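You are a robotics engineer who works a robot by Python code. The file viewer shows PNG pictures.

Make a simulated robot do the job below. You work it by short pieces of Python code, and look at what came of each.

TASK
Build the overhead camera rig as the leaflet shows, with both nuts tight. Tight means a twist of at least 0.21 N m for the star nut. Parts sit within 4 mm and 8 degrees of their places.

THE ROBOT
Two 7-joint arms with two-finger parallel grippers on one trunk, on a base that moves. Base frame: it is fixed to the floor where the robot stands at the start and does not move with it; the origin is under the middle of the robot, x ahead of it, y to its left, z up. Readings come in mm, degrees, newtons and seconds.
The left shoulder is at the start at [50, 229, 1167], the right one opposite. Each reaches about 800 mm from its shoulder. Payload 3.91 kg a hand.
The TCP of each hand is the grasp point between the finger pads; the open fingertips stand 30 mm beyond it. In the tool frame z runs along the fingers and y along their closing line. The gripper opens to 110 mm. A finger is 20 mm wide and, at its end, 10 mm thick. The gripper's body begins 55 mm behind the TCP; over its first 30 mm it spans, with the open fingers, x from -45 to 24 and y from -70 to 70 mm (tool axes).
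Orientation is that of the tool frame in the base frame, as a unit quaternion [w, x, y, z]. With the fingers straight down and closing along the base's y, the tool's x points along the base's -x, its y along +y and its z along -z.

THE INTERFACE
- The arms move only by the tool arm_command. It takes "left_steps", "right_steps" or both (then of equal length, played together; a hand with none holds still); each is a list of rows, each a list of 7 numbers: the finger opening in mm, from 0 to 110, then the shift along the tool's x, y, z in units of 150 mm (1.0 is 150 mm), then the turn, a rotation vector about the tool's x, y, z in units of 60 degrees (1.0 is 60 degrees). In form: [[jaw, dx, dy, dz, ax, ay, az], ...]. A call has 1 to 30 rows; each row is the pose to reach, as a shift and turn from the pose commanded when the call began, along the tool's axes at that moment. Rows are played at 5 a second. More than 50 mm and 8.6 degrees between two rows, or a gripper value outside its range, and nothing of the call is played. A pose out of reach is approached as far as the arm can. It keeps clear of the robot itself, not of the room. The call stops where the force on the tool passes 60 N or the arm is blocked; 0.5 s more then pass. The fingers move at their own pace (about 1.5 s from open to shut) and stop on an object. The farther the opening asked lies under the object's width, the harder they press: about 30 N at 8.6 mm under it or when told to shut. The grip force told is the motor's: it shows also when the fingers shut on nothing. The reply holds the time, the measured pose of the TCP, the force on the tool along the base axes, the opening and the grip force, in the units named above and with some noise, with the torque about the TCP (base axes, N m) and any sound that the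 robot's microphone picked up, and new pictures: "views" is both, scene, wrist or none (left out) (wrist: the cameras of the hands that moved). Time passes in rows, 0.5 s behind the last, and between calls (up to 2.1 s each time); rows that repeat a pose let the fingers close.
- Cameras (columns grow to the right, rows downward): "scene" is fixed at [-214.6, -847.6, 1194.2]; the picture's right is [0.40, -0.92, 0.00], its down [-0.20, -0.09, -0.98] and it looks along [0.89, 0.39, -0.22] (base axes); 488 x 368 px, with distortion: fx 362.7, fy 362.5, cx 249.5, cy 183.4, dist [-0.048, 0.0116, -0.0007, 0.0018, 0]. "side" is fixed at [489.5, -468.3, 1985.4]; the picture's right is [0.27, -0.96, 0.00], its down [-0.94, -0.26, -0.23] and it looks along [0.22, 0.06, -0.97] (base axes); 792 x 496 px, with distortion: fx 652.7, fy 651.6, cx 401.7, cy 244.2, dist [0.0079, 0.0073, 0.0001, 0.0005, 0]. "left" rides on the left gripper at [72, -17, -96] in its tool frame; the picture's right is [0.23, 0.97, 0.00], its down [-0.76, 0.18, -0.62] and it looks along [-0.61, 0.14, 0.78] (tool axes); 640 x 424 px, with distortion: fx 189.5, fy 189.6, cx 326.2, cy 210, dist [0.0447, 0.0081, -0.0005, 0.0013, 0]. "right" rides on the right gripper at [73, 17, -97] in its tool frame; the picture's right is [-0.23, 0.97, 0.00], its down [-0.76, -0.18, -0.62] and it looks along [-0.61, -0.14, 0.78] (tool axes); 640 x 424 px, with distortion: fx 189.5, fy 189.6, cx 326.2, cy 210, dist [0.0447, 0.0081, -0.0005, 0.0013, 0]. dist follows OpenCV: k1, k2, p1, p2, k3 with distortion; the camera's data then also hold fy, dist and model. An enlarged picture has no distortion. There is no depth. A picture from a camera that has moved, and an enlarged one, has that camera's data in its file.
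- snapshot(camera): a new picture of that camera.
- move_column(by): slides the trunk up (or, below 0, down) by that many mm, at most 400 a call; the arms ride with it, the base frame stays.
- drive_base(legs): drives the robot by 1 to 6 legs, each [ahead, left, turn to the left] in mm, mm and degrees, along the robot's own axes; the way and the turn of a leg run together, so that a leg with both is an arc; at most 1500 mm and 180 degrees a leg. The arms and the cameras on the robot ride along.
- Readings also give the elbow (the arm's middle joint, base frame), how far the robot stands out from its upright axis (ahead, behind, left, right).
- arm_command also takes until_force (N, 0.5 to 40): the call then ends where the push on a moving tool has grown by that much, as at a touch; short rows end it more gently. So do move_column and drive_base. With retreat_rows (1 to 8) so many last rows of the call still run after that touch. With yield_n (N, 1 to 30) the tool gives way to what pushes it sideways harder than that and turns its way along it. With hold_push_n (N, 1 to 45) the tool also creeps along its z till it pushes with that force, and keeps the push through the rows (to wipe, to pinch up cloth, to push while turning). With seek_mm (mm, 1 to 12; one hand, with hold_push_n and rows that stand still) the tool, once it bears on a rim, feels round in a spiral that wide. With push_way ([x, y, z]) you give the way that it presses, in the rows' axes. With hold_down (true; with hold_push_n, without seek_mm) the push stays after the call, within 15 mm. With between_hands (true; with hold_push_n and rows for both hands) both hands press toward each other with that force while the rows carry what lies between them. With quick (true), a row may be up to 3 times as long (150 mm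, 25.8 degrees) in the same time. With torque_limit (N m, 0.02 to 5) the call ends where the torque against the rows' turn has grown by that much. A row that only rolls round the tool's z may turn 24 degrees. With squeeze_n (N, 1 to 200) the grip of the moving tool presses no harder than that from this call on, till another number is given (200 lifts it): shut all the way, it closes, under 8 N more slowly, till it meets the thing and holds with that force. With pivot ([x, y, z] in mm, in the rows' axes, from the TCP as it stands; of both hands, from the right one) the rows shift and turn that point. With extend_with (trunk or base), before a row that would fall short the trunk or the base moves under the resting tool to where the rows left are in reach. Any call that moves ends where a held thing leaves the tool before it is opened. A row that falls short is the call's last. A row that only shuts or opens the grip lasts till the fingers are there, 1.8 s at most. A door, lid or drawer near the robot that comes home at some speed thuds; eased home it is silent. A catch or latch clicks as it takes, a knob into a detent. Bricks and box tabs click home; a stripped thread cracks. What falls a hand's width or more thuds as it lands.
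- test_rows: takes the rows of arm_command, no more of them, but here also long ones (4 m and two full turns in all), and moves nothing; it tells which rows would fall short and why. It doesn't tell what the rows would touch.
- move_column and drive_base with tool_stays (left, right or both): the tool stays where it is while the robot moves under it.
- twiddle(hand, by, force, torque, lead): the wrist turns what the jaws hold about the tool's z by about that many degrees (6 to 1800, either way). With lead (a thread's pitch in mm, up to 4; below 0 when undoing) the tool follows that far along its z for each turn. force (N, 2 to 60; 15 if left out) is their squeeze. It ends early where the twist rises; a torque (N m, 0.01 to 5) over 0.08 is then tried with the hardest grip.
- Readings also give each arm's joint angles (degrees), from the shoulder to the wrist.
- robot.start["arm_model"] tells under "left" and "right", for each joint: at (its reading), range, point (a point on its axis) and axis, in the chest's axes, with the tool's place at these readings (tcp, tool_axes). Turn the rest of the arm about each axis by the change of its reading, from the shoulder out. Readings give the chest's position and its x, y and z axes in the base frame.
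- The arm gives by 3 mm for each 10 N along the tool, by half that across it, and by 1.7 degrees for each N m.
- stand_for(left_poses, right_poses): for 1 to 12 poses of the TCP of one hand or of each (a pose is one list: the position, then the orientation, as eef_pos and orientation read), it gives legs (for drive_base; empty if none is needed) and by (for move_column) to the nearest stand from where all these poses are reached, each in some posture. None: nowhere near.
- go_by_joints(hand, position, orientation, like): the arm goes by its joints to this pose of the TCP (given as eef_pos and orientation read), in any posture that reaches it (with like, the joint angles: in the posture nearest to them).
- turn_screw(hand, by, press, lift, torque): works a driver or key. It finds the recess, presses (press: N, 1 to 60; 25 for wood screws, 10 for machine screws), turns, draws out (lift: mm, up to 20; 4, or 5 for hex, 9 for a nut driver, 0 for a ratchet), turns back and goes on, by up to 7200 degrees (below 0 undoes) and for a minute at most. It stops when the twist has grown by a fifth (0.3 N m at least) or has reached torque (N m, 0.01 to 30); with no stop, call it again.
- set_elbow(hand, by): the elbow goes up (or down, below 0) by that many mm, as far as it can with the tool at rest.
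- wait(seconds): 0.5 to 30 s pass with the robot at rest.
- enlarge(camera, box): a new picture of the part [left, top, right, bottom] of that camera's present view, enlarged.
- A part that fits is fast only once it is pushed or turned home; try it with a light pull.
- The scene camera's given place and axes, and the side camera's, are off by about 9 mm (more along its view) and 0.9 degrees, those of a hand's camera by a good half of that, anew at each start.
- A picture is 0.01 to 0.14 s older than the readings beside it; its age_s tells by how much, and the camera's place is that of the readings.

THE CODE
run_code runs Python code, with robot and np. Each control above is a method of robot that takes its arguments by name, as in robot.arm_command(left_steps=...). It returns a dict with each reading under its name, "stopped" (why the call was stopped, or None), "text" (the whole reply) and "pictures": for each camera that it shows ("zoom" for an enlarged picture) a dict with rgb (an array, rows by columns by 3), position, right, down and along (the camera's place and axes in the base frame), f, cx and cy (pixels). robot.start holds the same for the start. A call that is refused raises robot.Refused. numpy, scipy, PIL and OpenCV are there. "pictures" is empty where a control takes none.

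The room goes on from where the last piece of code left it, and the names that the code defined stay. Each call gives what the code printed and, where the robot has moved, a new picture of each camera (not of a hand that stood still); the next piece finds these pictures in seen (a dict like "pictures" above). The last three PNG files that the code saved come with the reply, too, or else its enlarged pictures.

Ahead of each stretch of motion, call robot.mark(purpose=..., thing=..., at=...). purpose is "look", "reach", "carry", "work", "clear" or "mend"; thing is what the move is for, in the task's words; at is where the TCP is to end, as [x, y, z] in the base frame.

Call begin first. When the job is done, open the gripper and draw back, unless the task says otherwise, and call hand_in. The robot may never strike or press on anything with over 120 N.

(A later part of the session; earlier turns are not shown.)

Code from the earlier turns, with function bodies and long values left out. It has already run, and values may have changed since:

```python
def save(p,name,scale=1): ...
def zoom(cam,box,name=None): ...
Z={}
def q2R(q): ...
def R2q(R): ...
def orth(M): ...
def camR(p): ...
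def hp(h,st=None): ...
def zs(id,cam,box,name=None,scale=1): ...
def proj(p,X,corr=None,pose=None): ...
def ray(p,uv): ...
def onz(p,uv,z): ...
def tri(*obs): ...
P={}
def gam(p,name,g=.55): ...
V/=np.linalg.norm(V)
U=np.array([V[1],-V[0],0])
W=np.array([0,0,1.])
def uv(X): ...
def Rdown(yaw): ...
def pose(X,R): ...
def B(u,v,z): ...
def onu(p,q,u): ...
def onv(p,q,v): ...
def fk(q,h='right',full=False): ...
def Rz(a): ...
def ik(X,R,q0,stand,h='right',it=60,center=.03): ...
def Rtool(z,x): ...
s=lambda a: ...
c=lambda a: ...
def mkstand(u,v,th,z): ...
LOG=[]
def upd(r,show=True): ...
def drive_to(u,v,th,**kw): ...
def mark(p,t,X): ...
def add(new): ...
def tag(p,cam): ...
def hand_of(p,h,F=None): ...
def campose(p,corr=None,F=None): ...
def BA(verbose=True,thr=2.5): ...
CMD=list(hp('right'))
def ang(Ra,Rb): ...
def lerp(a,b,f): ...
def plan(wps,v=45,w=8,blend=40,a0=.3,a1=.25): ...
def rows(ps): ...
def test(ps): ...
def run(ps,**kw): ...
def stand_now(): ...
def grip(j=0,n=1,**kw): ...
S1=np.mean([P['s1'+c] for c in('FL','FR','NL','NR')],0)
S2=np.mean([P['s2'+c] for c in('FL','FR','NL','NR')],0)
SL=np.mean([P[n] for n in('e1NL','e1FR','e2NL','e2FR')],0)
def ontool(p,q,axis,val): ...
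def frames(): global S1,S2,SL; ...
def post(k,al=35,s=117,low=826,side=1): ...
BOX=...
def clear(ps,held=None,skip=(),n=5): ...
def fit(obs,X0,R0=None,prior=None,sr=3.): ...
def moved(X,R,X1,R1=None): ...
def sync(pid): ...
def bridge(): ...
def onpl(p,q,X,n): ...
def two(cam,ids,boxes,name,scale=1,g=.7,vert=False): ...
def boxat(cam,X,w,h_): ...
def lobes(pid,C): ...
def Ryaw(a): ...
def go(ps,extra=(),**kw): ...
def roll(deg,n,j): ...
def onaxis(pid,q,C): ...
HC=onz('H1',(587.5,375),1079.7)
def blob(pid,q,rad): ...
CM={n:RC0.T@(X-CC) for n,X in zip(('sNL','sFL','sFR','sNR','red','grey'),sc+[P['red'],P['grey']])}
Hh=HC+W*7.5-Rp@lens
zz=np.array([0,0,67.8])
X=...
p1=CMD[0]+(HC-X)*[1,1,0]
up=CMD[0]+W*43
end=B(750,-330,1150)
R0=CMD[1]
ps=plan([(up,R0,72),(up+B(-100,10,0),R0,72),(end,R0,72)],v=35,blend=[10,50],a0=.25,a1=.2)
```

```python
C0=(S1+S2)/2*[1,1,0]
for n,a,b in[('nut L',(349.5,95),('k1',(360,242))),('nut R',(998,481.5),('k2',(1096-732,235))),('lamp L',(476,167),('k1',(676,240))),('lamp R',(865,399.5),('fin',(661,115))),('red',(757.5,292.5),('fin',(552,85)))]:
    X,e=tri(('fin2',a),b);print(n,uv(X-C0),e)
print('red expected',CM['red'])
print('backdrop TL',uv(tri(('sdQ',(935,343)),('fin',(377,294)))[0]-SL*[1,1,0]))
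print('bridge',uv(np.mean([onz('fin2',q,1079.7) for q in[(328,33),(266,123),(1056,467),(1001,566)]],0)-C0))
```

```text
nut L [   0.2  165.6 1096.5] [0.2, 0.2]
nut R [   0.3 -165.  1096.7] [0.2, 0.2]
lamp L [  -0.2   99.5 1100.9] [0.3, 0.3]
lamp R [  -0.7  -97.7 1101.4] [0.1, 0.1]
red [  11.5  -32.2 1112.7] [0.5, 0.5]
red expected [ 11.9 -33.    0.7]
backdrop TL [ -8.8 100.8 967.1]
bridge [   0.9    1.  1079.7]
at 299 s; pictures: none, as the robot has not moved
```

```python
two('side',['b1','b2'],[boxat('side',B(1058,-355,915),76,48),boxat('side',B(1058,-545,915),76,48)],'a.png',vert=True)
two('scene',['c1','c2'],[boxat('scene',B(1058,-351,915),56,42),boxat('scene',B(1058,-549,915),64,48)],'b.png',1.5,g=1)
gam(zs('rb','right',[470,120,600,300],scale=1.5),'c.png',.7)
```

```text
at 299 s; pictures: a.png, b.png, c.png
```

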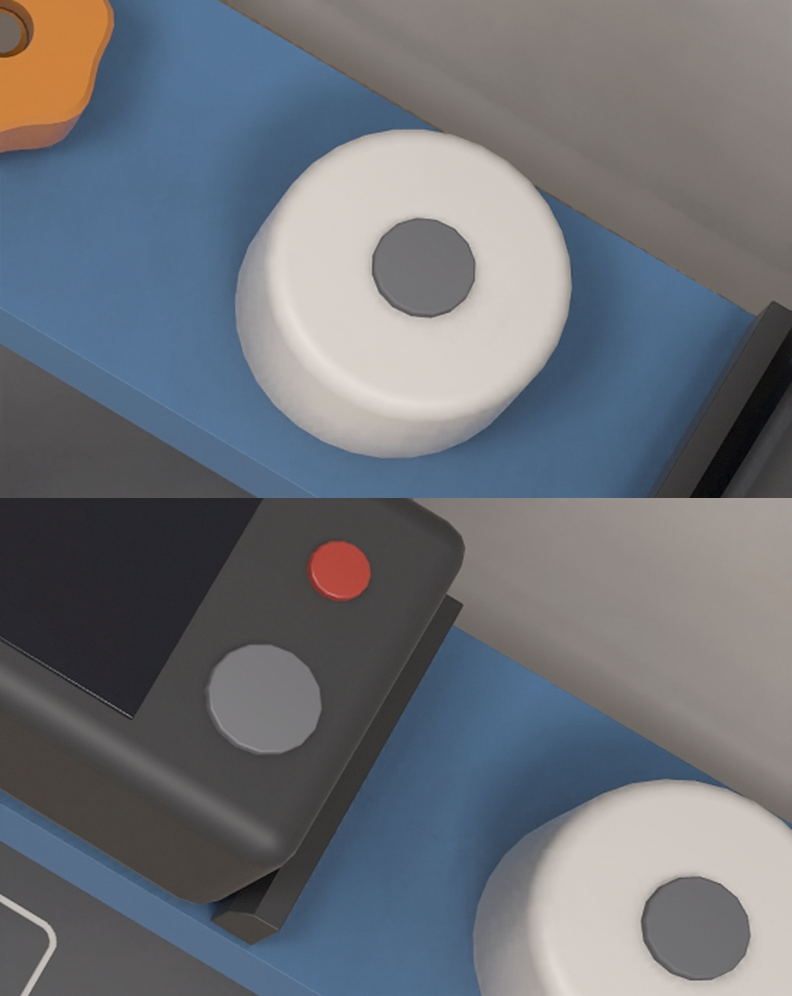

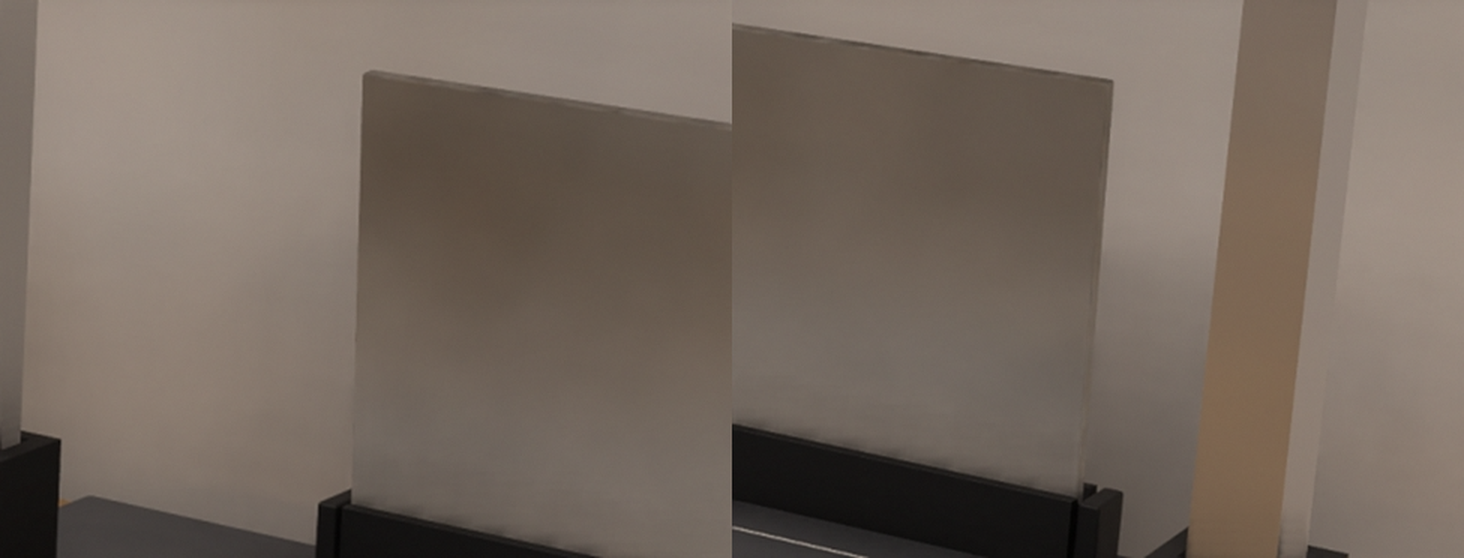

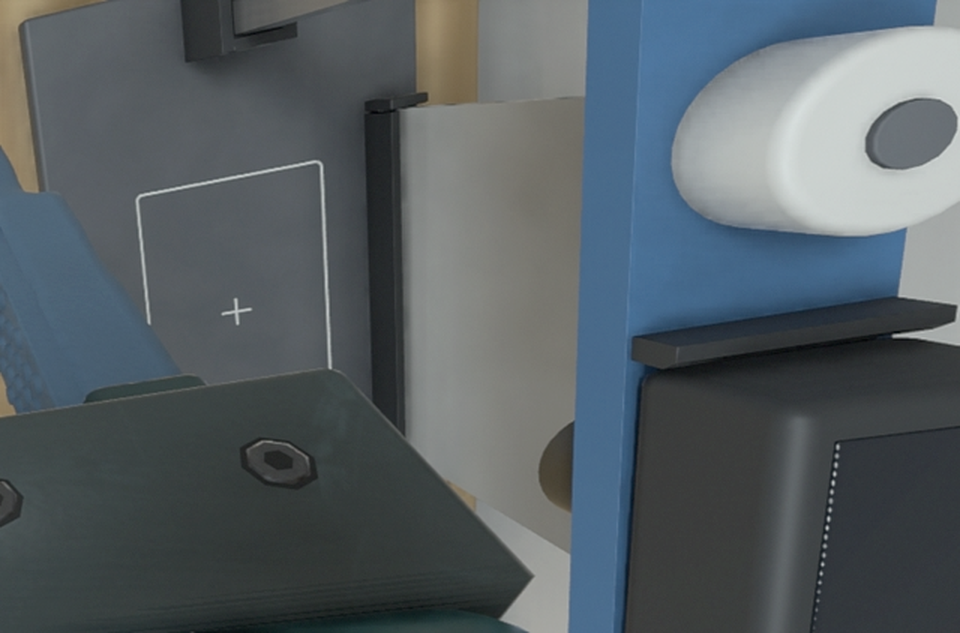

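```python
S0=SL*[1,1,0]
print('side t=51',uv(onz('sdQ',(939,335),967.3)-S0))
print('hand t=67',uv(onz('rB3',(750,398),967.3)-S0))
print('hand t=292',[uv(onz('rCam3',q,967.3)-S0) for q in[(650,74),(693,370)]])
print('hand t=295',[uv(onz('t',q,967.3)-S0) for q in[(629,155),(663,425)]])
print('scene now TL front',uv(onv('c1',(363,73),SL@V+99.8)-S0),'slot level',uv(onv('c1',(351,503),SL@V+99.8)-S0),'TR back',uv(onv('c2',(1113-732,80),SL@V-99.2)-S0))
print('hand now, left edge',[uv(onu('rb',q,SL@U-u)-S0) for q,u in[((401,110),3),((583,98),7)]])
```

```text
side t=51 [ -6.6 100.8 967.3]
hand t=67 [ -7.1 -97.3 967.3]
hand t=292 [array([ -7.5, 101.8, 967.3]), array([ -7.3, -18.7, 967.3])]
hand t=295 [array([ -9.2, 101.6, 967.3]), array([-10.6, -15.6, 967.3])]
scene now TL front [-11.2  99.8 967.5] slot level [ -4.9  99.8 857.4] TR back [ -5.9 -99.2 967.5]
hand now, left edge [array([ -3. , 100.9, 854.9]), array([ -7. , 101.3, 952.5])]
at 299 s; pictures: none, as the robot has not moved
```

Request:
hand_in()

```text
Handed in.
```

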